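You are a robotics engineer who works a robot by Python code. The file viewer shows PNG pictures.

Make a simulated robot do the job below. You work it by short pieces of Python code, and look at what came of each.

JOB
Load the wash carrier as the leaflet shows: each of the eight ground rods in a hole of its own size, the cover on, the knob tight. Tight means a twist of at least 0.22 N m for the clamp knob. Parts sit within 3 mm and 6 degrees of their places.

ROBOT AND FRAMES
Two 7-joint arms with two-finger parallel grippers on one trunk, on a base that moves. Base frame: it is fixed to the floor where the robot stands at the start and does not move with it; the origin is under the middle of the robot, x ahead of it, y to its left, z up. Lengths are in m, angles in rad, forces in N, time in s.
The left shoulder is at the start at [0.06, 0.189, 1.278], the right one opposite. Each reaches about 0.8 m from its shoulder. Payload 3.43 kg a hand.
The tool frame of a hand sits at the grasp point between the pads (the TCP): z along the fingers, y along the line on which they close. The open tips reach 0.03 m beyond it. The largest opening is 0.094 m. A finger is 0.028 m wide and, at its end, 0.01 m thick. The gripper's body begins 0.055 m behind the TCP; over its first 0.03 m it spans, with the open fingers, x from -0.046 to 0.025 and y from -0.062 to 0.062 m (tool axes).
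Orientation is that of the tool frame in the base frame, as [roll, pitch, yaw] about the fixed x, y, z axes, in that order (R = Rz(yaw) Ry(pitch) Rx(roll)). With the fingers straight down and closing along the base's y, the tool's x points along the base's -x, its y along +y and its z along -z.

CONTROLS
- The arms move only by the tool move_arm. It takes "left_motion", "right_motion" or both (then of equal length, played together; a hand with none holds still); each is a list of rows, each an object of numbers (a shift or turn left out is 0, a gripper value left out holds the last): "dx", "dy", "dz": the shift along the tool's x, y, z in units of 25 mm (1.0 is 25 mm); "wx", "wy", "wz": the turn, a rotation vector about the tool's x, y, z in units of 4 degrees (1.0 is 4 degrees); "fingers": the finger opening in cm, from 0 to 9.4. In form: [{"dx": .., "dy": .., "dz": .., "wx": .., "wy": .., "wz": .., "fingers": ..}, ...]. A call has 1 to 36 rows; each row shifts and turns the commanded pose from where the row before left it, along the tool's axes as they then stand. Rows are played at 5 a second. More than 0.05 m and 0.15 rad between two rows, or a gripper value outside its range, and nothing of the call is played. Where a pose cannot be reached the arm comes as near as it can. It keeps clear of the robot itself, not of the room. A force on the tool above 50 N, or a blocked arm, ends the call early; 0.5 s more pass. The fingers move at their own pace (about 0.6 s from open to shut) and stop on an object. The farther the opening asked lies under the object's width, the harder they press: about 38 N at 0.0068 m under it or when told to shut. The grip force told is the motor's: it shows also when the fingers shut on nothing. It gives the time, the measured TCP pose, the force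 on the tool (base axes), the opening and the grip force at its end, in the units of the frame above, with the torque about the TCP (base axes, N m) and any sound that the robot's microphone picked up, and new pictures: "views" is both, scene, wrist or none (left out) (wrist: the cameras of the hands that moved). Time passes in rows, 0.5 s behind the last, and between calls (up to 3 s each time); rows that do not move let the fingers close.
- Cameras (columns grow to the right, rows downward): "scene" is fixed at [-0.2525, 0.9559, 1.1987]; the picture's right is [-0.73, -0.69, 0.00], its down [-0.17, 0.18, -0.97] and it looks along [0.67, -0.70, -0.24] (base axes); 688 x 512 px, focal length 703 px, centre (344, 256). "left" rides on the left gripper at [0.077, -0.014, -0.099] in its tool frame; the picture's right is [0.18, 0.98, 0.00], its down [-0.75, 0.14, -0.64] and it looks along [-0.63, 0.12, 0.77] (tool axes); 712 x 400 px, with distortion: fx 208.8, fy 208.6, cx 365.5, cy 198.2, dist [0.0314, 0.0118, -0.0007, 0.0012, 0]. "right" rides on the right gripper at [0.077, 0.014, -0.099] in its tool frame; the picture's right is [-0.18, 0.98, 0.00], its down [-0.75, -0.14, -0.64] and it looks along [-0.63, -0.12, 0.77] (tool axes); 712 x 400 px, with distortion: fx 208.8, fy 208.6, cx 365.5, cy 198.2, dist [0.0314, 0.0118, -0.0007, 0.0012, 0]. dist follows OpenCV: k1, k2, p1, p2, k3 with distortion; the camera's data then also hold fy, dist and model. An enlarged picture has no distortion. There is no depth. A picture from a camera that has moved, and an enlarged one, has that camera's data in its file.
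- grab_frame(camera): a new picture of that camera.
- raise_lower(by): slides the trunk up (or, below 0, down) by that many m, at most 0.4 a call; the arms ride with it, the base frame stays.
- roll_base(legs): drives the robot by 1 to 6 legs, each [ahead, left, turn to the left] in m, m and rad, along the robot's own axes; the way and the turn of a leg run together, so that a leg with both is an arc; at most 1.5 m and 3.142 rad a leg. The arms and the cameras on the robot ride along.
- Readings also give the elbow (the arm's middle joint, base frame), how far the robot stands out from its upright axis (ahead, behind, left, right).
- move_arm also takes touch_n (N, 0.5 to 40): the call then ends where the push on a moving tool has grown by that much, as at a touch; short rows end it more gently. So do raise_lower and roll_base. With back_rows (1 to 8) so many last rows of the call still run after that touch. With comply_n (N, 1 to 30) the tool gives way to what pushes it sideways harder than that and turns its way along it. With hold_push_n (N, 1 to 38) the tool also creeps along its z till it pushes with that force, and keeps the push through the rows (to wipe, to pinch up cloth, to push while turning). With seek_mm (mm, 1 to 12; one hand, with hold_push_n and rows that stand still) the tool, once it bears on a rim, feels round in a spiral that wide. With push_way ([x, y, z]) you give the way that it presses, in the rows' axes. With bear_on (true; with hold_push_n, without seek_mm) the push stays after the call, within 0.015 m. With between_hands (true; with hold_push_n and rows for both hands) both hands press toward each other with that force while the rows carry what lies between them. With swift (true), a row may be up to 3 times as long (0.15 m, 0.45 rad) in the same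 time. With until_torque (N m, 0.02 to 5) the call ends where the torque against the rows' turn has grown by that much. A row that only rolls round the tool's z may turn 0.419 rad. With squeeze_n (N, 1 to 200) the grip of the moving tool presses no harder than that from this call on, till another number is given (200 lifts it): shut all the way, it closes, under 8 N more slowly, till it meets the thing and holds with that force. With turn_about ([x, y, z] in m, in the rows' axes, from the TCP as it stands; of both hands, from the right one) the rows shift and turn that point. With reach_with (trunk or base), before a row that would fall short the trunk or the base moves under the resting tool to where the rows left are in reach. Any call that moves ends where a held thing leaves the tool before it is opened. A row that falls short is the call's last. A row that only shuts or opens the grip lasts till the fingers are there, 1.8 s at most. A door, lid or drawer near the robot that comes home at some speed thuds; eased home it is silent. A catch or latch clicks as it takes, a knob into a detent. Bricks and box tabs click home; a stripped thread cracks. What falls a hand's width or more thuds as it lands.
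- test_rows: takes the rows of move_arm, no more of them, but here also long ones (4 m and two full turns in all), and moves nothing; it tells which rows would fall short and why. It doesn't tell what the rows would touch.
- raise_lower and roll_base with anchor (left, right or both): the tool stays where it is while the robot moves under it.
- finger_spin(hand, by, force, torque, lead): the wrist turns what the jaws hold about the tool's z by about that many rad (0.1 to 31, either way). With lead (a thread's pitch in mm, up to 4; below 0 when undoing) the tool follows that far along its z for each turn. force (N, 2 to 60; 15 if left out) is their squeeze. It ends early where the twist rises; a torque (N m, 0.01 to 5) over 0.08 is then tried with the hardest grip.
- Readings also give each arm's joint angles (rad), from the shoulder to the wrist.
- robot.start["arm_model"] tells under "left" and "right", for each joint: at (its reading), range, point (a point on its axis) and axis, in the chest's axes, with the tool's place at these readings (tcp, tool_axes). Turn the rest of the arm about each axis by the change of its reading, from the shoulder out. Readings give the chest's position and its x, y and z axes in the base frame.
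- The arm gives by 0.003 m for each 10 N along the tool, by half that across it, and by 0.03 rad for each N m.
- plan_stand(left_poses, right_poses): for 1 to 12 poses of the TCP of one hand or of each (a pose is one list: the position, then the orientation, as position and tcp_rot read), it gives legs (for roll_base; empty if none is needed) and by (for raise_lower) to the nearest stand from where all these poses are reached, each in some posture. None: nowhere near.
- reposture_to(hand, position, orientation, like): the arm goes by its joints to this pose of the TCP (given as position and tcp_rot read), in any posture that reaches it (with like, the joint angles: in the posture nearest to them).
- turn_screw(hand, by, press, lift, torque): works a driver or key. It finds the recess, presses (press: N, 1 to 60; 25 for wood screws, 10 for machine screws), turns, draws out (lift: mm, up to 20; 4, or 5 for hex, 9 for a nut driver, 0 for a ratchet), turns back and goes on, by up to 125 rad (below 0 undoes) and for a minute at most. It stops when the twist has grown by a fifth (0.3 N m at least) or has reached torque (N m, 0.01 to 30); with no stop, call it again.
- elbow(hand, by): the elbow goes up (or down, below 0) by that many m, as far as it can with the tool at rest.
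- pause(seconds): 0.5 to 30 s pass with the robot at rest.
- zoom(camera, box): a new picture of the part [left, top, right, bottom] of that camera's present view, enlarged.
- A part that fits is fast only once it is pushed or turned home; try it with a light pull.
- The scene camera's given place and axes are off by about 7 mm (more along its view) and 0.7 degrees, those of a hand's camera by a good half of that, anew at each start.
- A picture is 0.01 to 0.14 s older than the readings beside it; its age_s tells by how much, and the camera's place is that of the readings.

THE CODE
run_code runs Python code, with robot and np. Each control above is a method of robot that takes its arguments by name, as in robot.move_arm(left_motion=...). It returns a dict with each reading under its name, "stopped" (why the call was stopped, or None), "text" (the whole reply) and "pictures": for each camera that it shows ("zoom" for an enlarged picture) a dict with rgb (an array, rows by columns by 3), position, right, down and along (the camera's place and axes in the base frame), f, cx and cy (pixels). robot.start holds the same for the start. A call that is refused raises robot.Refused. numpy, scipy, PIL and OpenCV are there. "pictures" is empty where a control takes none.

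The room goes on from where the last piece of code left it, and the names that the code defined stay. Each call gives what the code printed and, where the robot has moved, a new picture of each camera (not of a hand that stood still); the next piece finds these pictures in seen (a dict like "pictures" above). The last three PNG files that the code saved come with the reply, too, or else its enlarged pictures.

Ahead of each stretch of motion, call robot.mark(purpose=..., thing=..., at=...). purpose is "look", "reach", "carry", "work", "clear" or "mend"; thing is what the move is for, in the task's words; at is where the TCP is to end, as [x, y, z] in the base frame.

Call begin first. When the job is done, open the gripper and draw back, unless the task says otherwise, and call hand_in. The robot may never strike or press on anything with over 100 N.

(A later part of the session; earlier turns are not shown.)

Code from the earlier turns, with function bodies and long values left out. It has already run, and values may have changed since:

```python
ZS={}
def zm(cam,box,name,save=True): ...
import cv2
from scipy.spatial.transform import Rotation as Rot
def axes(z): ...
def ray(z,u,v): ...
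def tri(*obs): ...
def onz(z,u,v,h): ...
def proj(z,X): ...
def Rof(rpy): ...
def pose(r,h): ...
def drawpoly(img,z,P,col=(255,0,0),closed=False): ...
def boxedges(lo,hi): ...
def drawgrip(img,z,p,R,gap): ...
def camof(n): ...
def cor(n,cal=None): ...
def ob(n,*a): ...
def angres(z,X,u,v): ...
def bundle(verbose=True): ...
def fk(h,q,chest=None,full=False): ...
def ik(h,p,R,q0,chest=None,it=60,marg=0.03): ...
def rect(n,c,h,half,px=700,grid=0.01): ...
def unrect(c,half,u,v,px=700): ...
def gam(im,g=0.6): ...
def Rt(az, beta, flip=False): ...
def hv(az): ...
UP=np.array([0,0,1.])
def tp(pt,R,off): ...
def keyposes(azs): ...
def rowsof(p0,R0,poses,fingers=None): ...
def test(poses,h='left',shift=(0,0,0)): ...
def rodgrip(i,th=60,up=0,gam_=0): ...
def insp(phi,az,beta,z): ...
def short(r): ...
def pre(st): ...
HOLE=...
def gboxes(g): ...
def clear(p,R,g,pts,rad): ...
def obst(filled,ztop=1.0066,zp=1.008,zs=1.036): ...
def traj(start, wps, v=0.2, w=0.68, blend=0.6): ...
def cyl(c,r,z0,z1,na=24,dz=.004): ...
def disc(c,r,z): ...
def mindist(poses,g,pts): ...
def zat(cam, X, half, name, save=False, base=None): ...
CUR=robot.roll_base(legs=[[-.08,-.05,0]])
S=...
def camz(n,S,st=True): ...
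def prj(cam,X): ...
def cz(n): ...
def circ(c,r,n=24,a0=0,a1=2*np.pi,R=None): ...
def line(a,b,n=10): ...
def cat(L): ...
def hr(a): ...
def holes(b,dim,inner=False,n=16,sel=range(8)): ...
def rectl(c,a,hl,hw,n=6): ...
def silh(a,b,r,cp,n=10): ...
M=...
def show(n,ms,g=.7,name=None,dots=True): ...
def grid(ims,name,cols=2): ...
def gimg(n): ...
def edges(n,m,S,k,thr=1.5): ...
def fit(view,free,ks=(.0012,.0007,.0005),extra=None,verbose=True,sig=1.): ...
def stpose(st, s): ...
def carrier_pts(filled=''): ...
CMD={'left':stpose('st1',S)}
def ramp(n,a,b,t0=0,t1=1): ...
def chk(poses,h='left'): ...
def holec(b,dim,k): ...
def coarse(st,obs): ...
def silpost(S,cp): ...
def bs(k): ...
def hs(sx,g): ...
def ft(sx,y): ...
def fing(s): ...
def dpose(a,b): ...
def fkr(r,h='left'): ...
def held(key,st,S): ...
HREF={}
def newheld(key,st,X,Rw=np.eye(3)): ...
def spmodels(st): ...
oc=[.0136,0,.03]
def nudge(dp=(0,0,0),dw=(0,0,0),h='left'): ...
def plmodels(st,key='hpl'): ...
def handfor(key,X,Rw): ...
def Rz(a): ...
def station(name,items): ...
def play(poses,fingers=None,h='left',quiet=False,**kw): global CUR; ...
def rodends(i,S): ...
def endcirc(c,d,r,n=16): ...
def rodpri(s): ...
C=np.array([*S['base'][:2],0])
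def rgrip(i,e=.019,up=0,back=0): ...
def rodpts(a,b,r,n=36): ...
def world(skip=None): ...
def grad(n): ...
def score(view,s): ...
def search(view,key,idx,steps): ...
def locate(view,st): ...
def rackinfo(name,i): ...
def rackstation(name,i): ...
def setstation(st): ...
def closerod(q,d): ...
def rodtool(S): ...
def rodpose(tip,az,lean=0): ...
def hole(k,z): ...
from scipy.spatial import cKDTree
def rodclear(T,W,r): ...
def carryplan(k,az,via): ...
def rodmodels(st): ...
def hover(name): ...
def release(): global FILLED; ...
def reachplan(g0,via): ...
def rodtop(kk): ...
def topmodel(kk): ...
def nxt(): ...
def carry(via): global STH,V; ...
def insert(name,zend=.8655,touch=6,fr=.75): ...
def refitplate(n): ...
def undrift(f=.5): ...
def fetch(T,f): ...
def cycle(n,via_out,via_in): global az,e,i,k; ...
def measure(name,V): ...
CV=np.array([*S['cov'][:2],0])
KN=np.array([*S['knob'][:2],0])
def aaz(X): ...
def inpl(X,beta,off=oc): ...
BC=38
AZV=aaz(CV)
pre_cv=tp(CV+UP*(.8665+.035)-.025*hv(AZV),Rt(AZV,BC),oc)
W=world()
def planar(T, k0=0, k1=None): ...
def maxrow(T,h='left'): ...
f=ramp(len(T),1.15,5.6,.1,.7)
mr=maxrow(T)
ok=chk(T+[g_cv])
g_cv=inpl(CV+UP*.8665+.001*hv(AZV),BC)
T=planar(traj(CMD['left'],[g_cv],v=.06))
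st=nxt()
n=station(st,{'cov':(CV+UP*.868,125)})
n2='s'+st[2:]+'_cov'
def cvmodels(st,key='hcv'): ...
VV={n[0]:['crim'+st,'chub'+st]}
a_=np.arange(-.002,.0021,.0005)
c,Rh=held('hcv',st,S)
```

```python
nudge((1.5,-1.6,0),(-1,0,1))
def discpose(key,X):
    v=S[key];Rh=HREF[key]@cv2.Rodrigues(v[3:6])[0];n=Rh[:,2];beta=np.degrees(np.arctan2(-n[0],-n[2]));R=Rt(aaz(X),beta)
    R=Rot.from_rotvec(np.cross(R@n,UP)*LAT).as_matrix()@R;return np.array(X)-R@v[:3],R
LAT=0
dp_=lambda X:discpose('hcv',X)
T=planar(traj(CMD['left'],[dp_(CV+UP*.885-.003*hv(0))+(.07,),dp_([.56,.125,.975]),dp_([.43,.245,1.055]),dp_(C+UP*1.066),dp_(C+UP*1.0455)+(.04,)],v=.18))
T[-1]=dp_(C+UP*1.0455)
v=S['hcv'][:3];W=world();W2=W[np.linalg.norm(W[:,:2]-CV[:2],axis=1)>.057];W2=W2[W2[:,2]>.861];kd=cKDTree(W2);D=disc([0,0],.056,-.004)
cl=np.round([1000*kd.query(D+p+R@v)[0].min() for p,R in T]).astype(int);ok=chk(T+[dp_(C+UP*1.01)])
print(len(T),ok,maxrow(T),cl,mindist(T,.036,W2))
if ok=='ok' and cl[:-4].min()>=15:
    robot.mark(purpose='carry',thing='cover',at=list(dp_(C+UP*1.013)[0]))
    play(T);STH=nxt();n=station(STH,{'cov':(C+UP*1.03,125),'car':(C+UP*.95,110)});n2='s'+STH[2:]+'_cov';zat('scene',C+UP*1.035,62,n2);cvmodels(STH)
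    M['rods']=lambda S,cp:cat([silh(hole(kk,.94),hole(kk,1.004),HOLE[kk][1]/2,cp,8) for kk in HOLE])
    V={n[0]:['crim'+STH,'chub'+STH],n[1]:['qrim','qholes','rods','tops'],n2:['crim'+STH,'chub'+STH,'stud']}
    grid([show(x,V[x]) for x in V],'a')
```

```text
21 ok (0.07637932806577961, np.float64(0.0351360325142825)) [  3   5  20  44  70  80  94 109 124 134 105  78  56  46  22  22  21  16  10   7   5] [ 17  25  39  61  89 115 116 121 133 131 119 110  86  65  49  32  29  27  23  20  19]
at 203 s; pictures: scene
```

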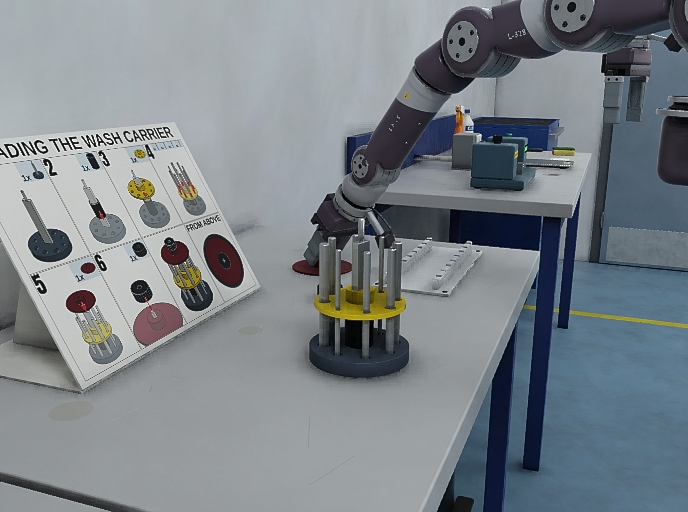

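```python
robot.mark(purpose='carry',thing='cover',at=list(dp_(C+UP*1.013)[0]))
play(T);STH=nxt();n=station(STH,{'cov':(C+UP*1.03,125),'car':(C+UP*.95,110)});n2='s'+STH[2:]+'_cov';zat('scene',C+UP*1.035,62,n2);cvmodels(STH)
M['rods']=lambda S,cp:cat([silh(hole(kk,.94),hole(kk,1.004),HOLE[kk][1]/2,cp,8) for kk in HOLE])
V={n[0]:['crim'+STH,'chub'+STH],n[1]:['qrim','qholes','rods','tops'],n2:['crim'+STH,'chub'+STH,'stud']}
grid([show(x,V[x]) for x in V],'a')
```

```text
t 208.0 stopped None | off [1.3 2.2 0.2] [-3.4  1.3 -2.8] | F [0.1, -0.3, -1.0] T [-0.02, -0.01, -0.03] gap 0.0351 22.5 q [0.607, 0.33, 0.469, 2.234, -0.016, -0.555, 0.007] chest z 1.2731
at 208 s; pictures: scene, left, a.png
```

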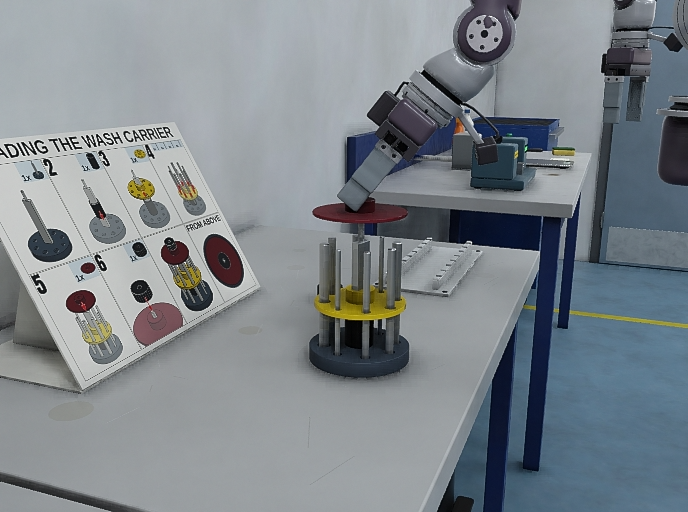

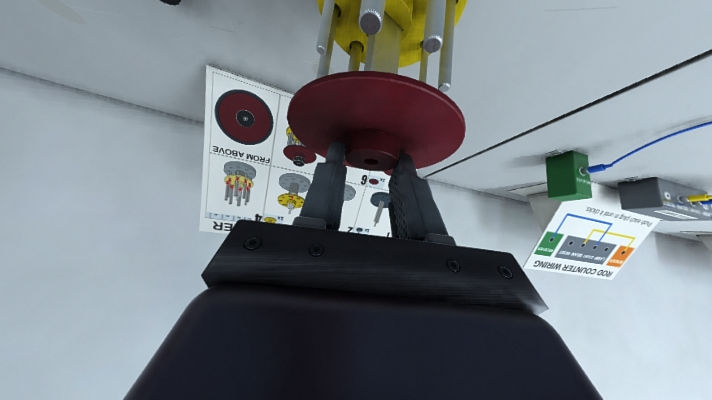

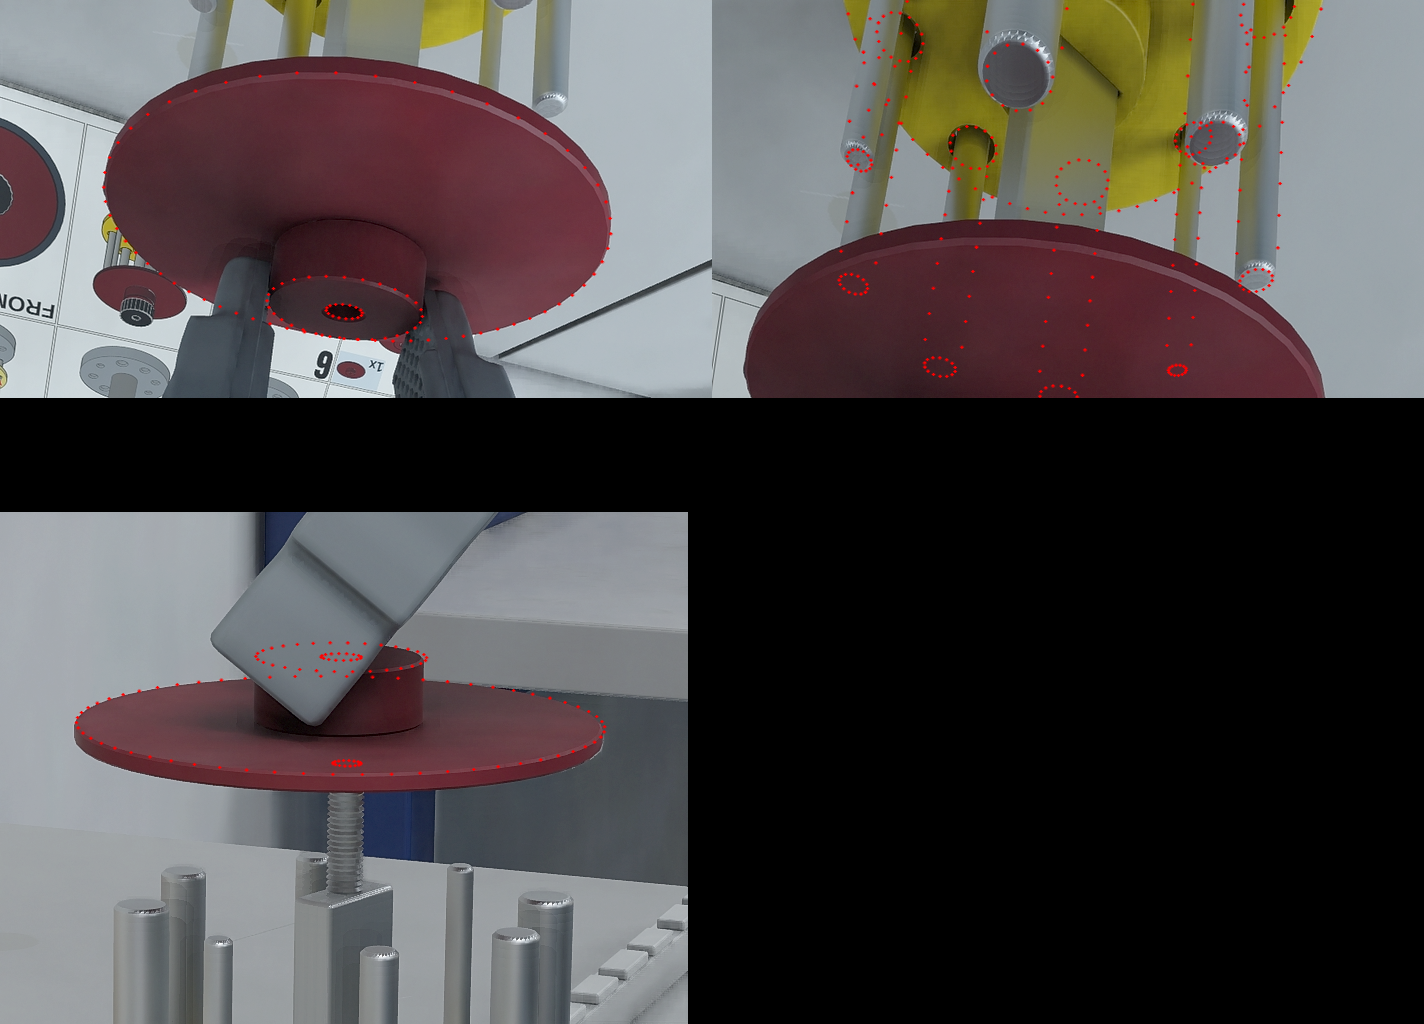

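```python
def covmeasure(st,V):
    n=list(V);VV={n[0]:['crim'+st,'chub'+st,'postv'],n[1]:['qrim','qholes','postv'],n[2]:['crim'+st,'postv']}
    locate({n[1]:VV[n[1]],n[2]:['crim'+st]},st);fit(VV,[st,'hcv'],ks=(.0006,.0004),verbose=False)
    c,Rh=held('hcv',st,S);print('cover-post',np.round(1000*(c-C),1),Rh[:,2],'hand-cmd',dpose(stpose(st,S),CMD['left']),S['hcv']);grid([show(x,VV[x]) for x in VV],'a');return c,Rh
c,Rh=covmeasure(STH,V)
```

```text
cover-post [   1.1    1.8 1045.6] [0.0016 0.0046 1.    ] hand-cmd (array([1.1, 2. , 0.2]), array([-3.6,  1.1, -3.9])) [ 0.0176  0.      0.0321 -0.0029 -0.0023 -0.    ]
at 208 s; pictures: a.png
```

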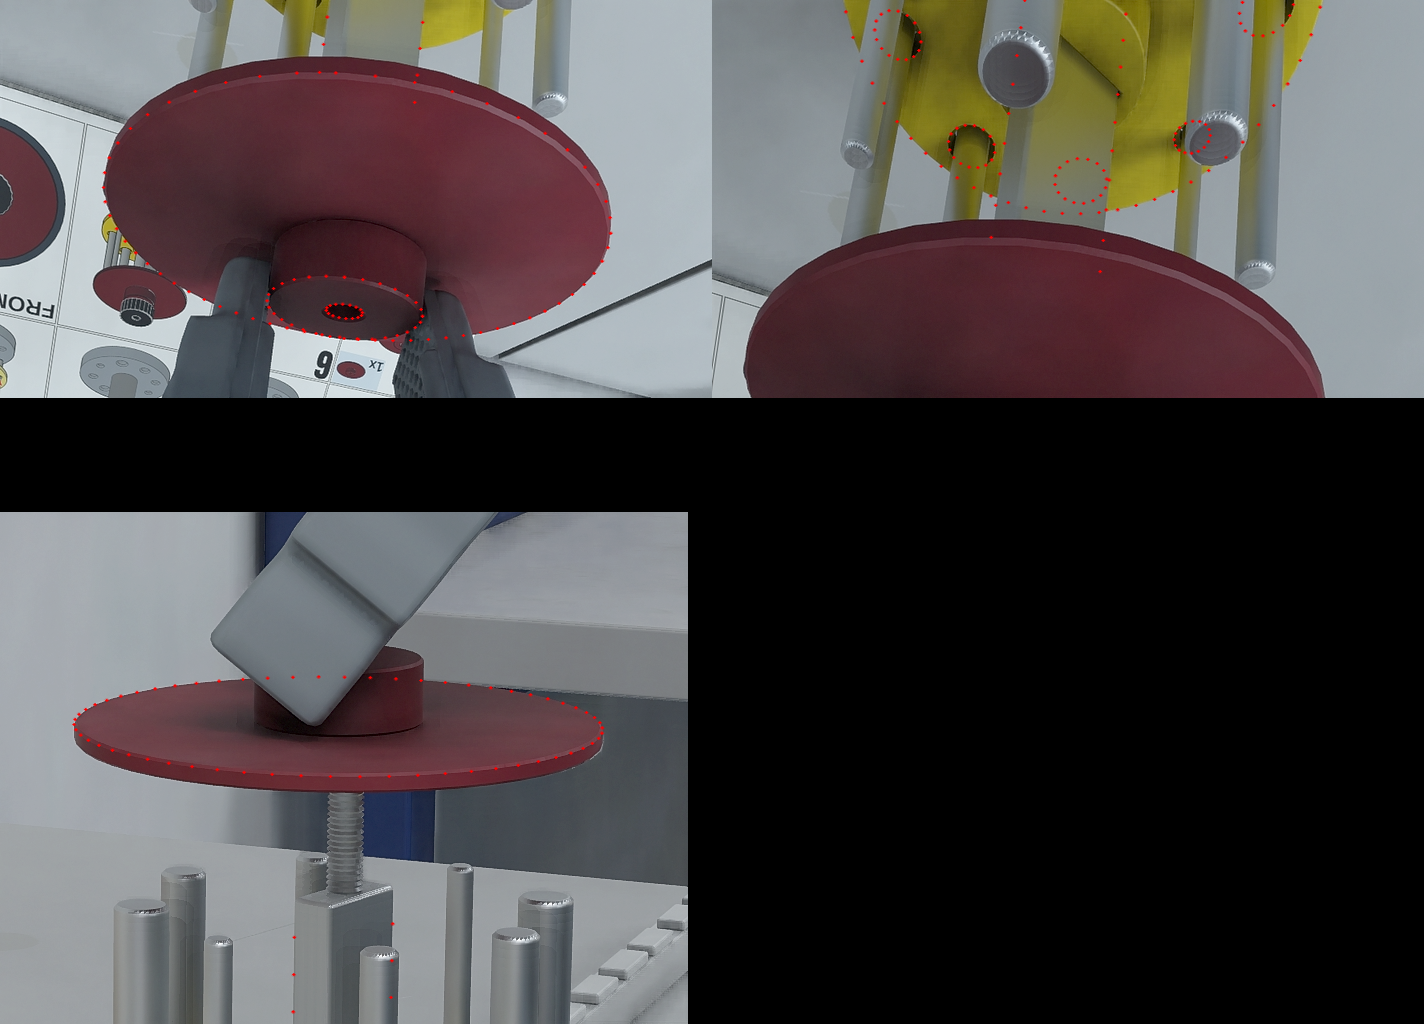

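```python
nudge((.8,1.4,0),(-2,.5,-1))
T=traj(CMD['left'],[dp_(C+UP*1.0435)+(.008,),dp_(C+UP*1.036)+(.012,),dp_(C+UP*1.0095)+(.025,)],blend=.4)
play(T,touch_n=7)
p,R=pose(CUR,'left');print('cover by reading',np.round(1000*(p+R@S['hcv'][:3]-C),1))
STH=nxt();n=station(STH,{'cov':(C+UP*1.01,125),'car':(C+UP*.95,110)});n2='s'+STH[2:]+'_cov';zat('scene',C+UP*1.02,62,n2);cvmodels(STH)
V={n[0]:0,n[1]:0,n2:0};c,Rh=covmeasure(STH,V)
```

```text
t 211.2 stopped stopped in row 13 (left hand): the force on the tool changed by as much as was asked; the commanded pose now lies on the row's line, as far along as the tool got | off [-0.9 -1.1  0. ] [ 3.2 -3.9 -1.9] | F [0.0, -0.1, 0.1] T [0.02, 0.02, 0.0] gap 0.0351 22.3 q [0.6, 0.442, 0.534, 2.182, -0.003, -0.686, 0.002] chest z 1.2778
cover by reading [  -0.7   -1.  1013.7]
cover-post [  -0.1    0.1 1012.7] [-0.0024 -0.0015  1.    ] hand-cmd (array([-0.3,  0. , -1. ]), array([ 2.4, -3.9, -2.7])) [ 0.0175  0.0001  0.0322 -0.0022 -0.0007  0.    ]
at 211 s; pictures: scene, left, a.png
```

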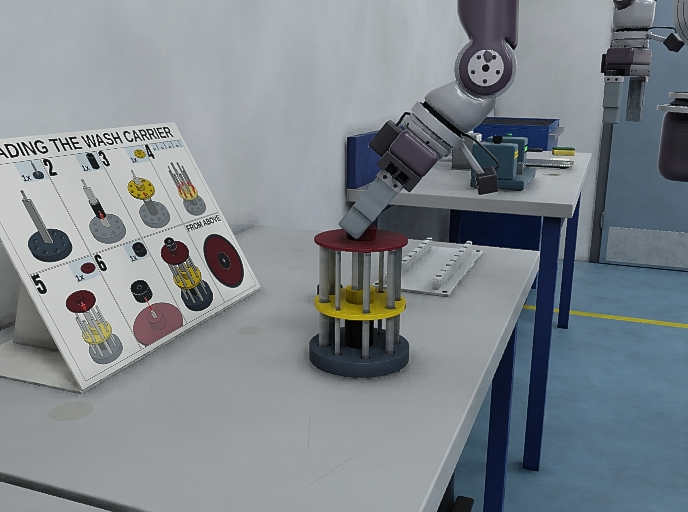

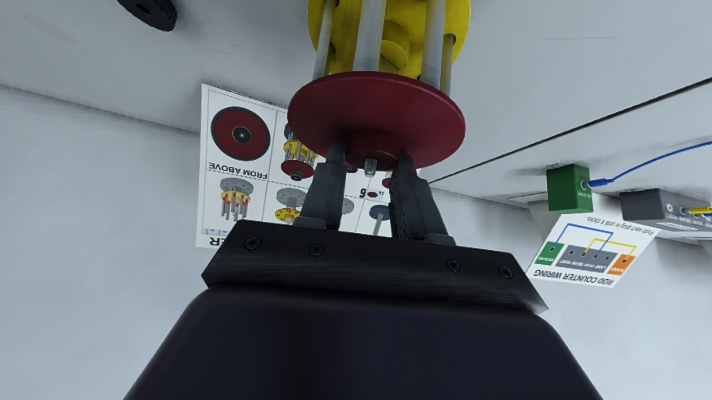

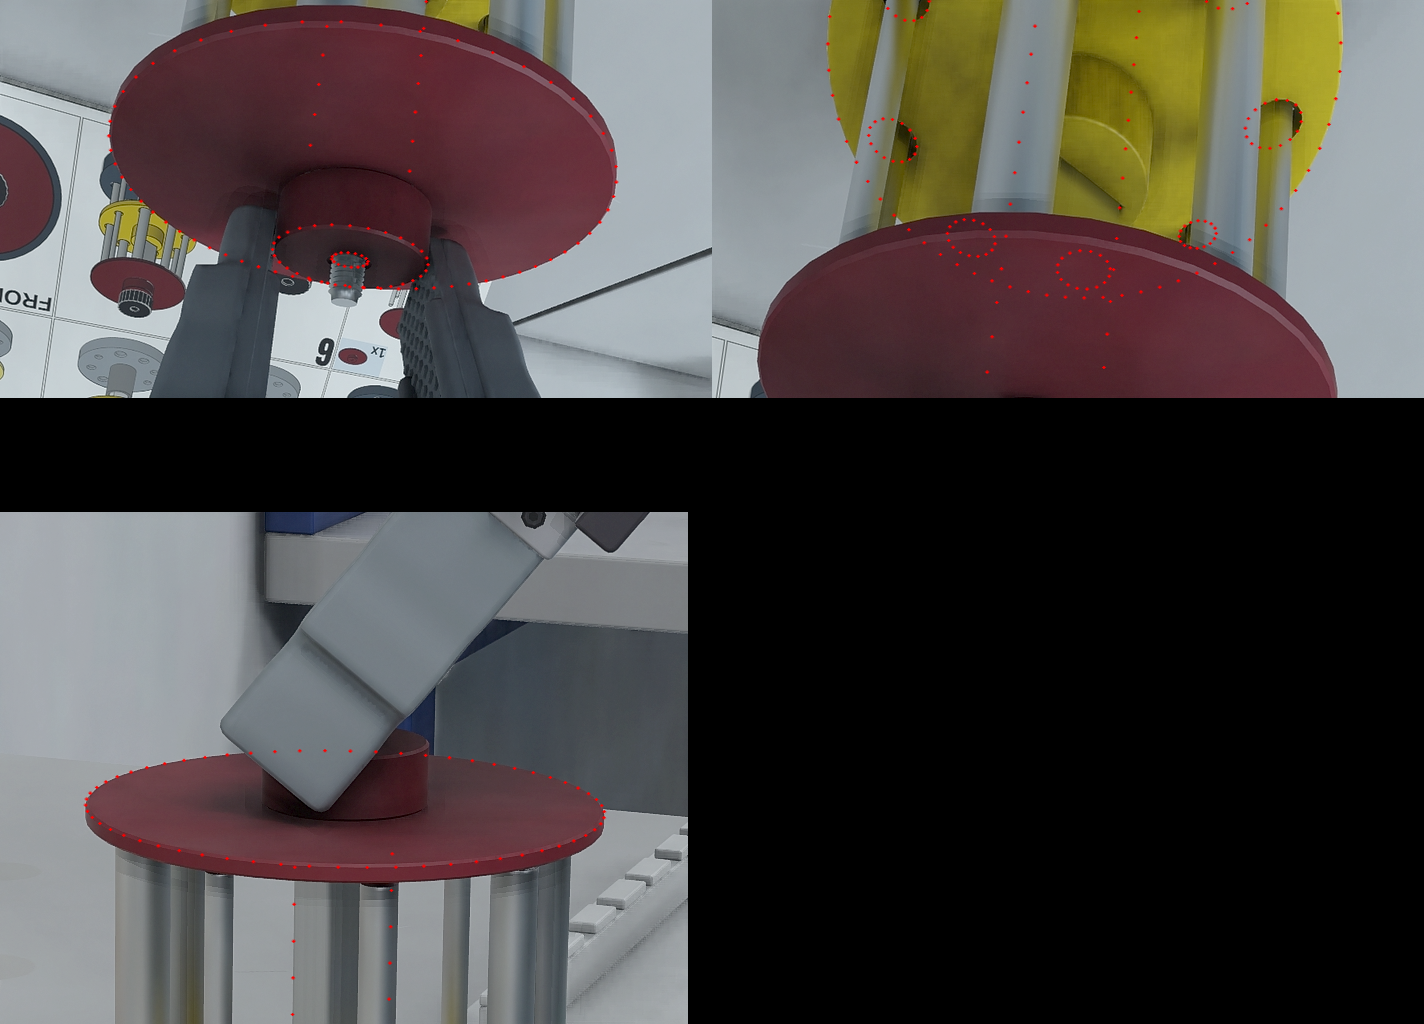

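```python
_w0=world
def world2():
    W=_w0();W=W[(np.linalg.norm(W[:,:2]-CV[:2],axis=1)>.062)|(W[:,2]<.861)];return np.vstack([W,disc(C,.056,1.0127),cyl(C,.018,1.013,1.027)])
W=world2();ot=[0,0,.03]
p,R=CMD['left']
T1=[(p,R)]+planar(traj((p,R),[(p+UP*.015,R,.08),inpl(C+UP*1.06,BC-6)],v=.15,blend=.4))
print(chk(T1),mindist(T1,.056,W))
def rolled(T,a0,a1,t0=0,t1=1):
    n=len(T);u=np.clip((np.arange(1,n+1)/n-t0)/(t1-t0),0,1);u=u*u*(3-2*u)*.5+u*.5
    return [(p,R@Rz(-(a0+(a1-a0)*x))) for (p,R),x in zip(T,u)]
pre_kn=inpl(KN+UP*.897,0,ot)
T2=rolled(planar(traj(T1[-1],[inpl(C+UP*1.07+.03*hv(20),12),inpl([.42,.27,1.04],0,ot),inpl(KN+UP*.95,0,ot),pre_kn+(.1,)],v=.17,w=.5)),0,1.1,.25,.95)
print(len(T2),chk(T1+T2),maxrow(T1+T2),mindist(T2,.058,W))
```

```text
ok [ 5  9 13 27 33]
17 ok (0.09739326965851229, np.float64(0.03370932850255407)) [34 34 36 39 37 36 40 39 53 75 95 88 66 46 31 21 18]
at 211 s; pictures: scene
```

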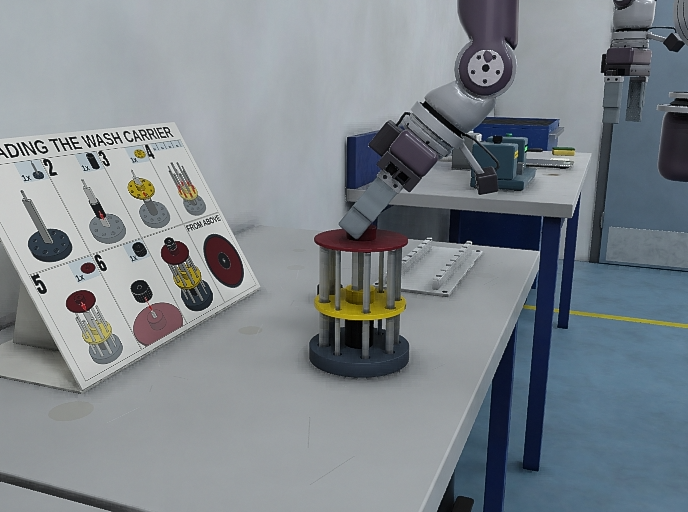

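```python
robot.mark(purpose='clear',thing='cover',at=list(T1[-1][0]))
play(T1,[5.6]*len(T1))
zat('scene',C+UP*1.02,58,'s_covon')
robot.mark(purpose='reach',thing='clamp knob',at=list(KN+UP*.896))
play(T2,[5.8]*len(T2))
st=nxt();n=station(st,{'kn':(KN+UP*.875,70)});n2='s'+st[2:]+'_kn';zat('scene',KN+UP*.90,58,n2)
M['kside']=lambda S,cp:silh(S['knob']-UP*.016,S['knob']-UP*.001,.0193,cp,8)
locate({n[0]:['ktop','kside']},st);print(dpose(stpose(st,S),CMD['left']),S[st])
img=show(n2,['ktop']);drawgrip(img,cz(n2),*stpose(st,S),.058)
grid([show(n[0],['ktop','kside']),img,gam(ZS['s_covon']['rgb'])],'a')
```

```text
t 212.9 stopped None | off [ 0.1  0.3 -0.5] [-1.2 -5.1 -3.7] | F [0.0, -0.2, -0.2] T [-0.04, 0.0, -0.01] gap 0.0561 0.1 q [0.599, 0.319, 0.403, 2.217, -0.012, -0.36, 0.012] chest z 1.2778
t 216.6 stopped None | off [ 0.7 -0.6 -0.5] [ 4.3  0.2 -3. ] | F [0.1, 0.2, 0.5] T [0.05, 0.01, 0.02] gap 0.058 0.1 q [0.14, 1.3, 0.075, 1.068, -0.007, 0.698, 1.103] chest z 1.2783
(array([ 0.6,  1.1, -1.5]), array([ 4.4,  0.6, -4.6])) [-0.0004  0.001  -0.0014  0.0005  0.0007  0.0009]
at 217 s; pictures: scene, left, a.png
```

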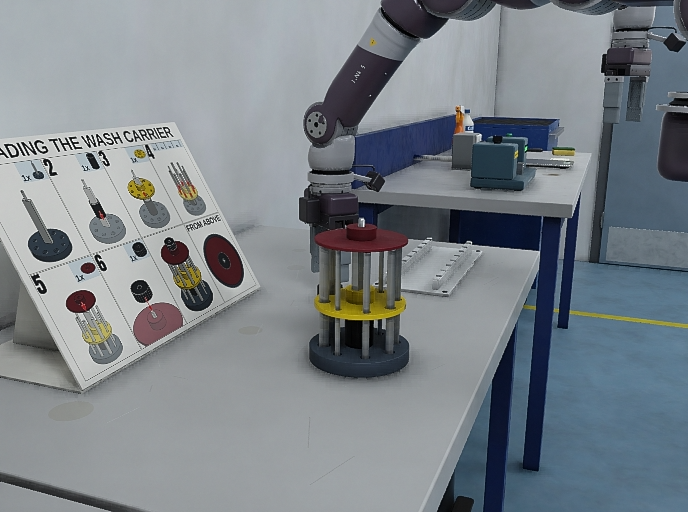

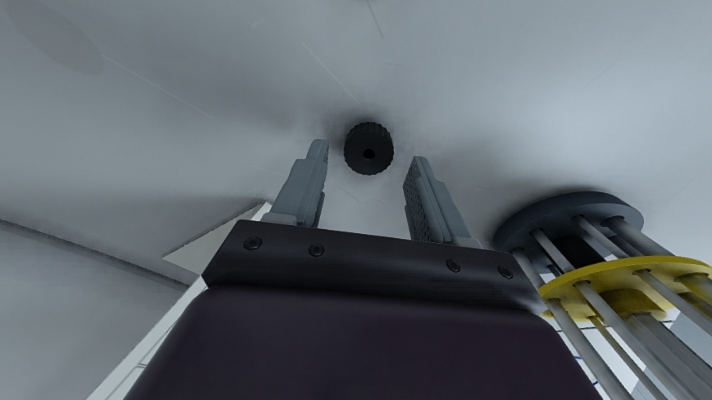

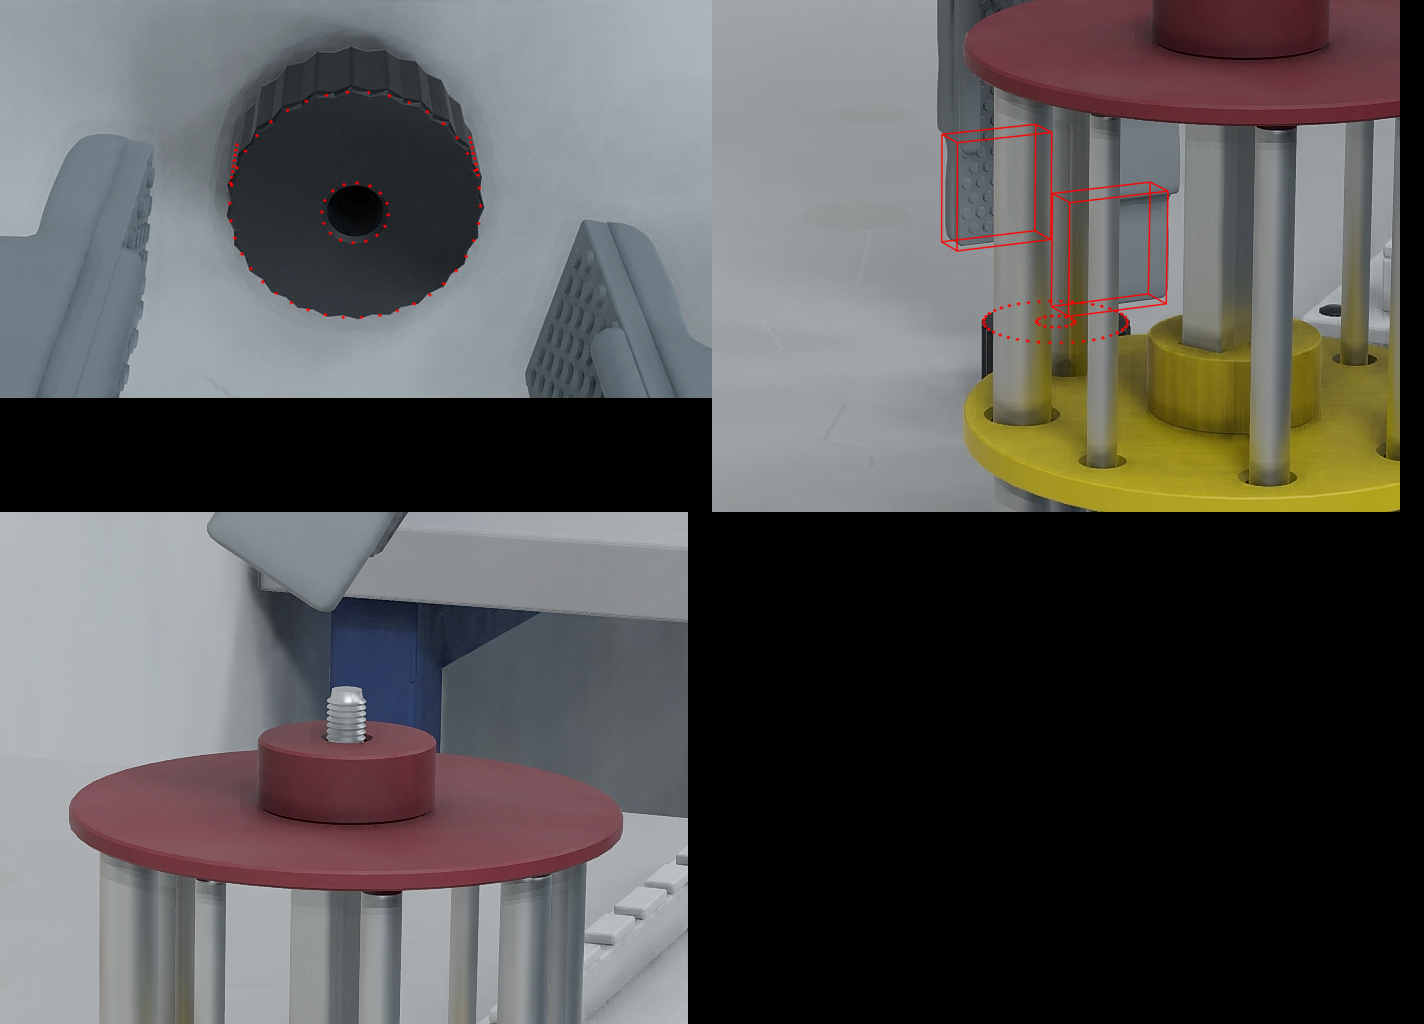

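```python
nudge((.4,.5,-.5),(2,0,0))
Rk=T2[-1][1];g_kn=tp(KN+UP*.866,Rk,ot)
T=traj(CMD['left'],[g_kn],v=.05,blend=.4)
play(T,ramp(len(T),5.8,4.9))
st=nxt();n=station(st,{'kn':(KN+UP*.875,70)});locate({n[0]:['ktop','kside']},st)
p,R=stpose(st,S);q=R.T@(S['knob']-p);print(dpose((p,R),CMD['left']),'knob top in tool',np.round(q*1000,1))
show(n[0],['ktop','kside'],name='b')
if np.abs(q[:2]).max()<.003:
    p0,R0=CMD['left'];g=(p0+R0@np.r_[q[:2]*.7,0],R0)
    play([g,g],[4.4,0],squeeze_n=25)
    st=nxt();n=station(st,{'kn':(KN+UP*.875,70)})
    def knmodels(st,key='hkn'):
        def tr(X,S): c,R=held(key,st,S);return X[0]@R.T+c,X[1]@R.T
        M['ktop'+st]=lambda S,cp:tr(cat([circ(np.zeros(3),S['kdim'][0],40),circ(np.zeros(3),S['kdim'][1],16)]),S)
        def side(S,cp): c,R=held(key,st,S);return silh(c-R[:,2]*.016,c-R[:,2]*.001,.0193,cp,8)
        M['kside'+st]=side
    newheld('hkn',st,S['knob']);S['hkn'][1]=0;knmodels(st);VV={n[0]:['ktop'+st]}
    a_=np.arange(-.003,.0031,.0004);search(VV,'hkn',[0,2],[a_,a_]);fit(VV,['hkn'],ks=(.0006,.0004));show(n[0],VV[n[0]],name='a')
```

```text
t 218.2 stopped None | off [ 0.5  0.6 -1.2] [-1.8  1.   1. ] | F [1.0, -0.1, 0.2] T [0.0, -0.01, 0.0] gap 0.049 0.1 q [0.141, 1.388, 0.073, 0.998, 0.003, 0.682, 1.101] chest z 1.2783
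(array([ 0.4,  2. , -1.4]), array([-1.5,  0.5,  1.4])) knob top in tool [ 2.  -0.2 12.9]
t 219.1 stopped None | off [-0.7 -0.5  0.8] [-1.4  2.1  3. ] | F [-0.2, 0.7, -0.4] T [-0.03, 0.02, 0.06] gap 0.0386 22.2 q [0.138, 1.382, 0.075, 1.004, 0.002, 0.682, 1.107] chest z 1.2783
hkn [ 0.0003 -0.0001  0.0144 -0.0021  0.0027 -0.    ] +- [ 0.4   0.13  0.63 10.71 10.75 14.14]
l36_kn/ktopst36:49,1.0
at 219 s; pictures: scene, left, b.png, a.png
```

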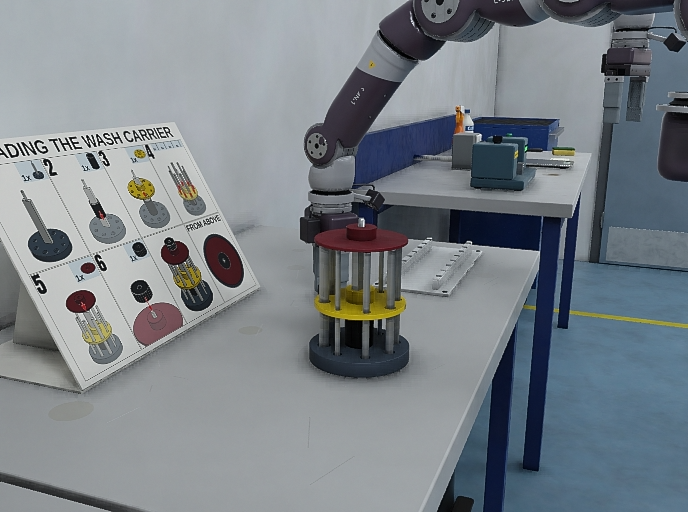

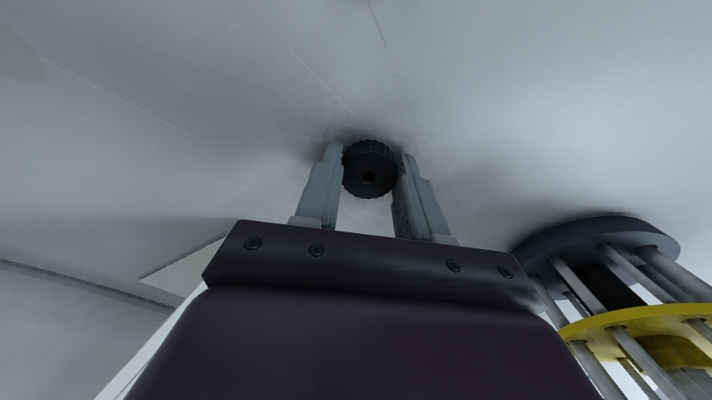

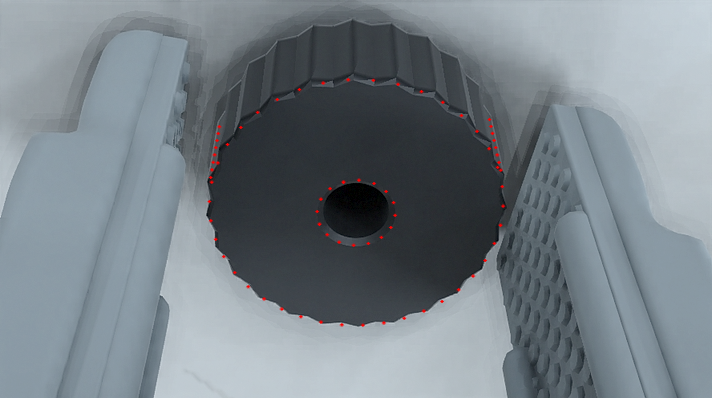

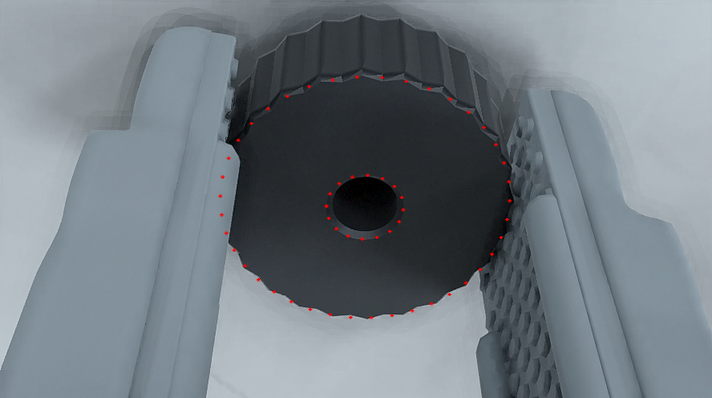

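```python
vk=S['hkn'][:3].copy()
def knp(X,j7): return tp(X,Rt(aaz(X),0)@Rz(-j7),vk)
T=traj(CMD['left'],[knp(KN+UP*.91,1.1)+(.08,),knp([.46,.235,1.02],1.55),knp([.39,.29,1.08],2.0),knp(C+UP*1.085,2.4),knp(C+UP*1.0635,2.4)+(.04,)],v=.18)
W=world2();W=W[(np.linalg.norm(W[:,:2]-KN[:2],axis=1)>.03)&(W[:,2]>.861)];kd=cKDTree(W);D=np.vstack([disc([0,0],.02,-.018),disc([0,0],.012,-.0222)])
cl=np.round([1000*kd.query(D+p+R@vk)[0].min() for p,R in T]).astype(int);ok=chk(T+[knp(C+UP*1.048,2.4),knp(C+UP*1.048,0),knp(C+UP*1.048,-2.6)]);md=mindist(T,.039,W)
print(len(T),ok,maxrow(T),cl,md)
if ok=='ok' and cl[:-4].min()>=15 and md[:-4].min()>=15:
    robot.mark(purpose='carry',thing='clamp knob',at=list(knp(C+UP*1.056,2.4)[0]))
    play(T);STH=nxt();n=station(STH,{'kn':(C+UP*1.045,75),'cov':(C+UP*1.015,110)});n2='s'+STH[2:]+'_kn';zat('scene',C+UP*1.04,58,n2);knmodels(STH)
    S['cov0']=S['cov'].copy();S['cov']=np.r_[C[:2],1.0127]
    V={n[0]:['ktop'+STH,'chub'],n[1]:['crim','chub','ktop'+STH],n2:['crim','chub','stud','ktop'+STH,'kside'+STH]}
    grid([show(x,V[x]) for x in V],'a')
```

```text
21 ok (0.13142217719741714, np.float64(0.030073532803751617)) [ 74  75  80  92 112 134 127 110  93  77  65  56  49  45  32  24  21  16  10   6   4] [ 77  78  84  97  92  90  96 102  87  75  67  61  56  51  38  32  31  27  22  20  19]
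t 223.8 stopped None | off [ 0.3  0.2 -0.4] [-2.1 -3.7  2.8] | F [0.2, 0.5, -0.1] T [-0.01, 0.01, -0.05] gap 0.0386 21.7 q [0.6, 0.531, 0.262, 1.836, 0.007, 0.511, 2.395] chest z 1.2769
at 224 s; pictures: scene, left, a.png
```

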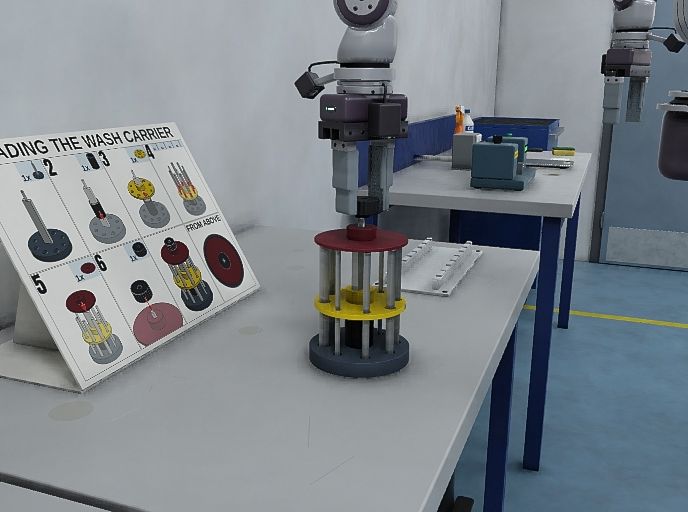

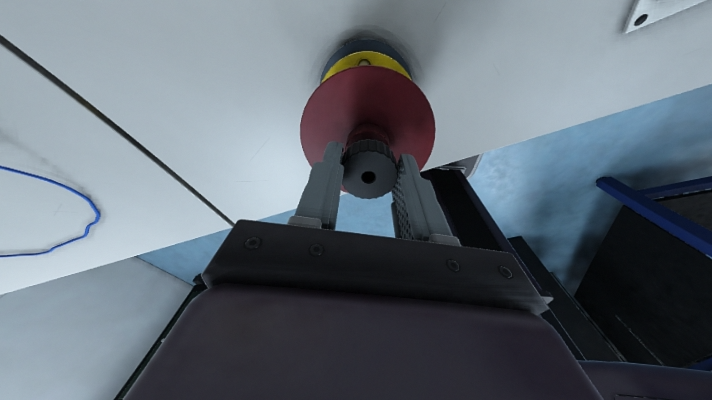

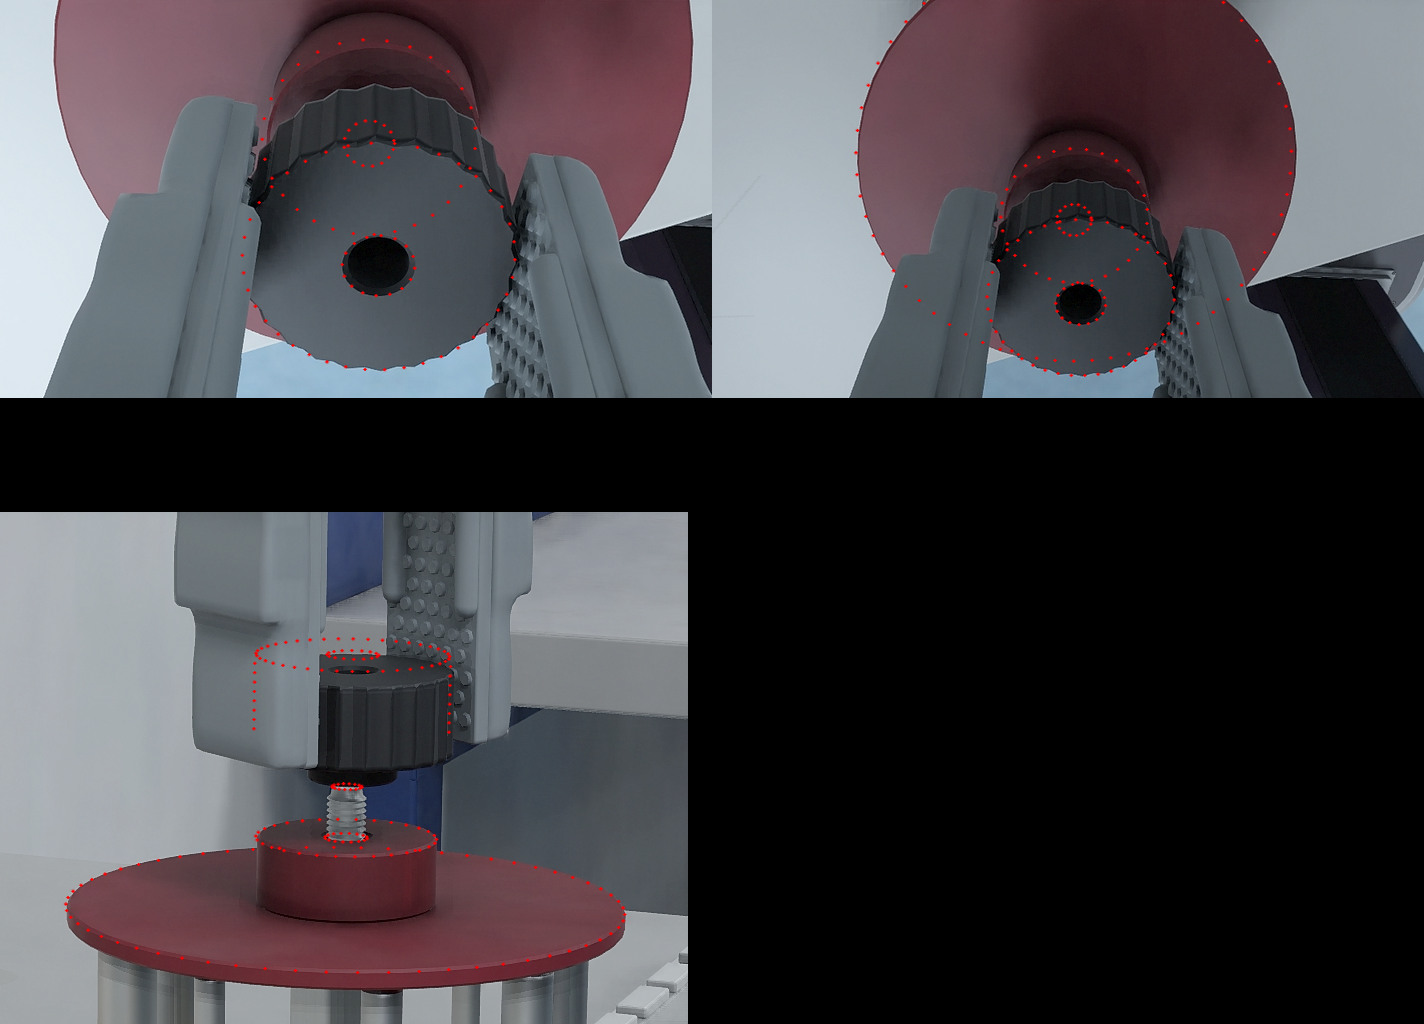

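```python
n=list(V);st=STH
M['khole'+st]=lambda S,cp:(lambda c,R:circ(c,S['kdim'][1],16,R=R))(*held('hkn',st,S))
fit({n[2]:['crim','chub']},['cov'],ks=(.0006,.0004),extra=lambda s:(s['cov'][:2]-C[:2])/.0002)
VV={n[0]:['ktop'+st,'crim','chub'],n[1]:['crim','ktop'+st],n[2]:['ktop'+st,'kside'+st]}
a_=np.arange(-.004,.0041,.0005);search({n[1]:['crim'],n[0]:['crim'],n[2]:VV[n[2]]},st,[3,4,5],[a_[2:-2],a_,a_])
fit(VV,[st,'hkn'],ks=(.0006,.0004))
c,Rh=held('hkn',st,S);print('knob top-post',np.round(1000*(c-C),1),Rh[:,2],dpose(stpose(st,S),CMD['left']))
grid([show(x,VV[x]) for x in VV],'a')
```

```text
cov [0.2973 0.3563 1.0127] +- [0.15 0.16 0.07]
s37_kn/crim:57,0.5 s37_kn/chub:46,0.7
st37 [ 0.0008 -0.0001 -0.0007 -0.002  -0.0011  0.0014] +- [0.95 0.95 0.98 0.19 0.19 0.19]
hkn [-0.0005  0.0001  0.0155  0.0037  0.0021 -0.    ] +- [ 0.13  0.07  0.18  5.52  5.49 14.14]
l37_kn/ktopst37:50,0.7 l37_kn/crim:22,0.2 l37_kn/chub:14,0.3 l37_cov/crim:33,0.2 l37_cov/ktopst37:52,0.5 s37_kn/ktopst37:40,0.1 s37_kn/ksidest37:8,1.9
knob top-post [  -1.    -0.4 1060.5] [0.0029 0.0022 1.    ] (array([-0.3, -0.3, -1.9]), array([-2.4, -3.1,  2.1]))
at 224 s; pictures: a.png
```

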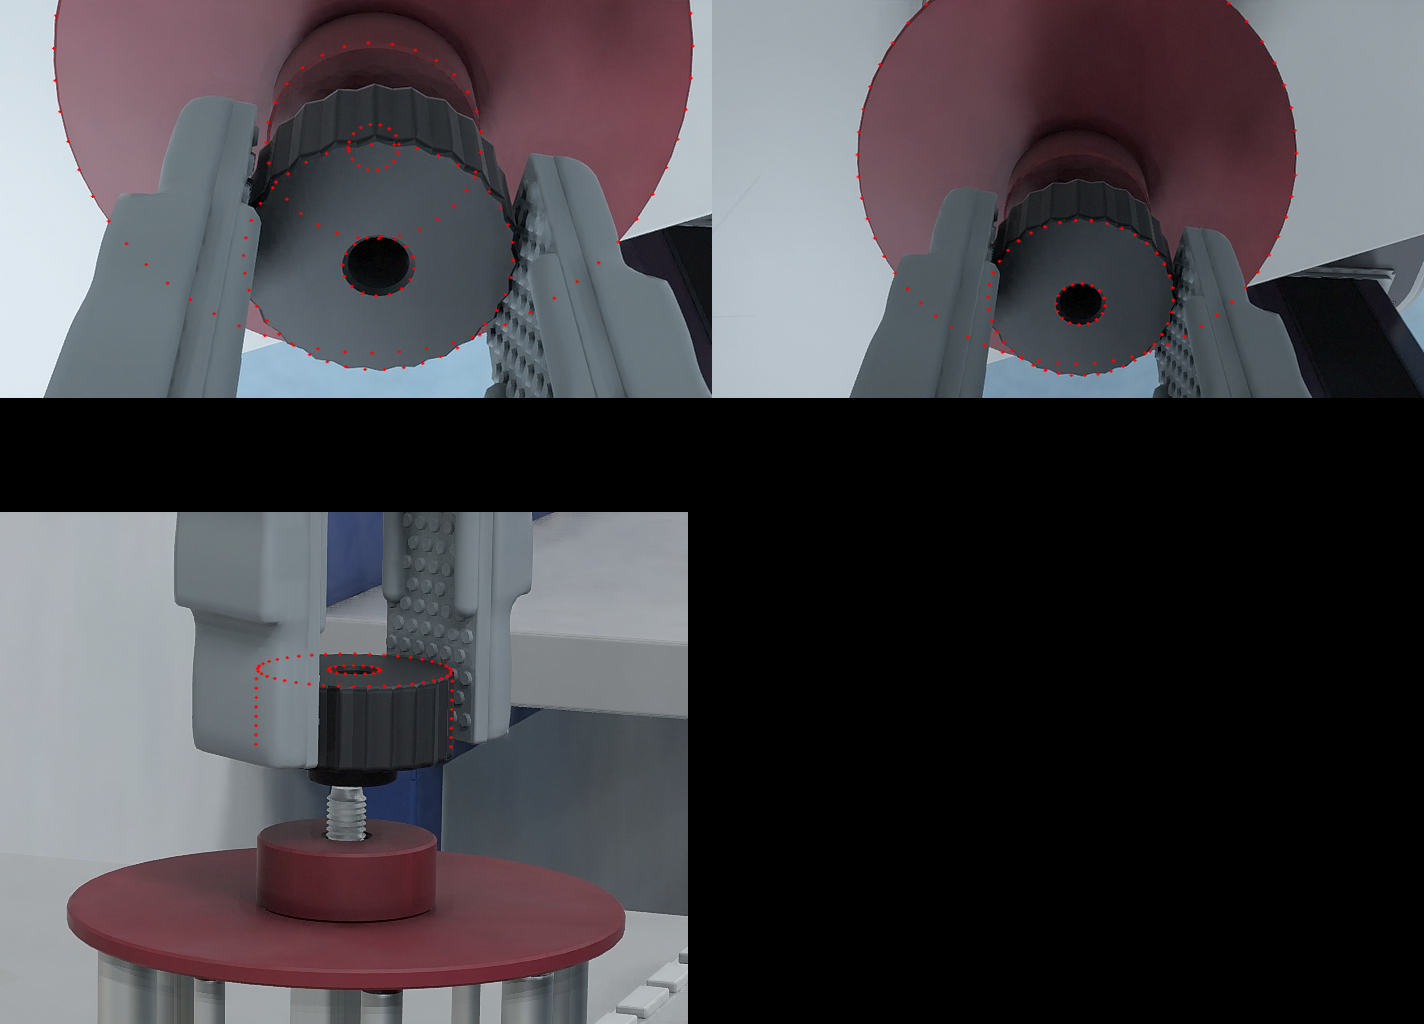

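```python
vk=S['hkn'][:3].copy();nudge((-.2,-.25,-1.),(-1,-1.5,0))
T=traj(CMD['left'],[knp(C+UP*1.0605,2.4)+(.005,),knp(C+UP*1.049,2.4)+(.008,)],blend=.4)
play(T,touch_n=4)
def knobstate(tag):
    st=nxt();n=station(st,{'kn':(C+UP*1.045,75),'cov':(C+UP*1.015,110)});n2='s'+st[2:]+'_kn';zat('scene',C+UP*1.04,58,n2);knmodels(st)
    VV={n[0]:['ktop'+st,'crim','chub'],n[1]:['crim','ktop'+st],n2:['ktop'+st]}
    a_=np.arange(-.003,.0031,.0005);search({n[1]:['crim'],n[0]:['crim'],n2:VV[n2]},st,[3,4,5],[a_,a_,a_])
    fit(VV,[st,'hkn'],ks=(.0006,.0004),verbose=False)
    c,Rh=held('hkn',st,S);print('knob top-post',np.round(1000*(c-C),1),Rh[:,2],'in hand',S['hkn'],dpose(stpose(st,S),CMD['left']))
    grid([show(x,VV[x]) for x in (n[0],n2)],tag);return st
STH=knobstate('a')
```

```text
t 226.3 stopped stopped in row 10 (left hand): the force on the tool changed by as much as was asked; the commanded pose now lies on the row's line, as far along as the tool got | off [-1.7 -0.1  0. ] [-1.9 -1.8  2.8] | F [-1.6, 1.8, 0.0] T [0.04, 0.03, -0.01] gap 0.0386 22.3 q [0.6, 0.55, 0.269, 1.824, 0.005, 0.496, 2.398] chest z 1.2788
knob top-post [  -0.4    0.3 1053.9] [-0.0041  0.0023  1.    ] in hand [-0.0004  0.0001  0.0155 -0.004   0.0042  0.    ] (array([-0.5,  0.3,  0.2]), array([-1.8, -2.1,  1.6]))
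at 226 s; pictures: scene, left, a.png
```

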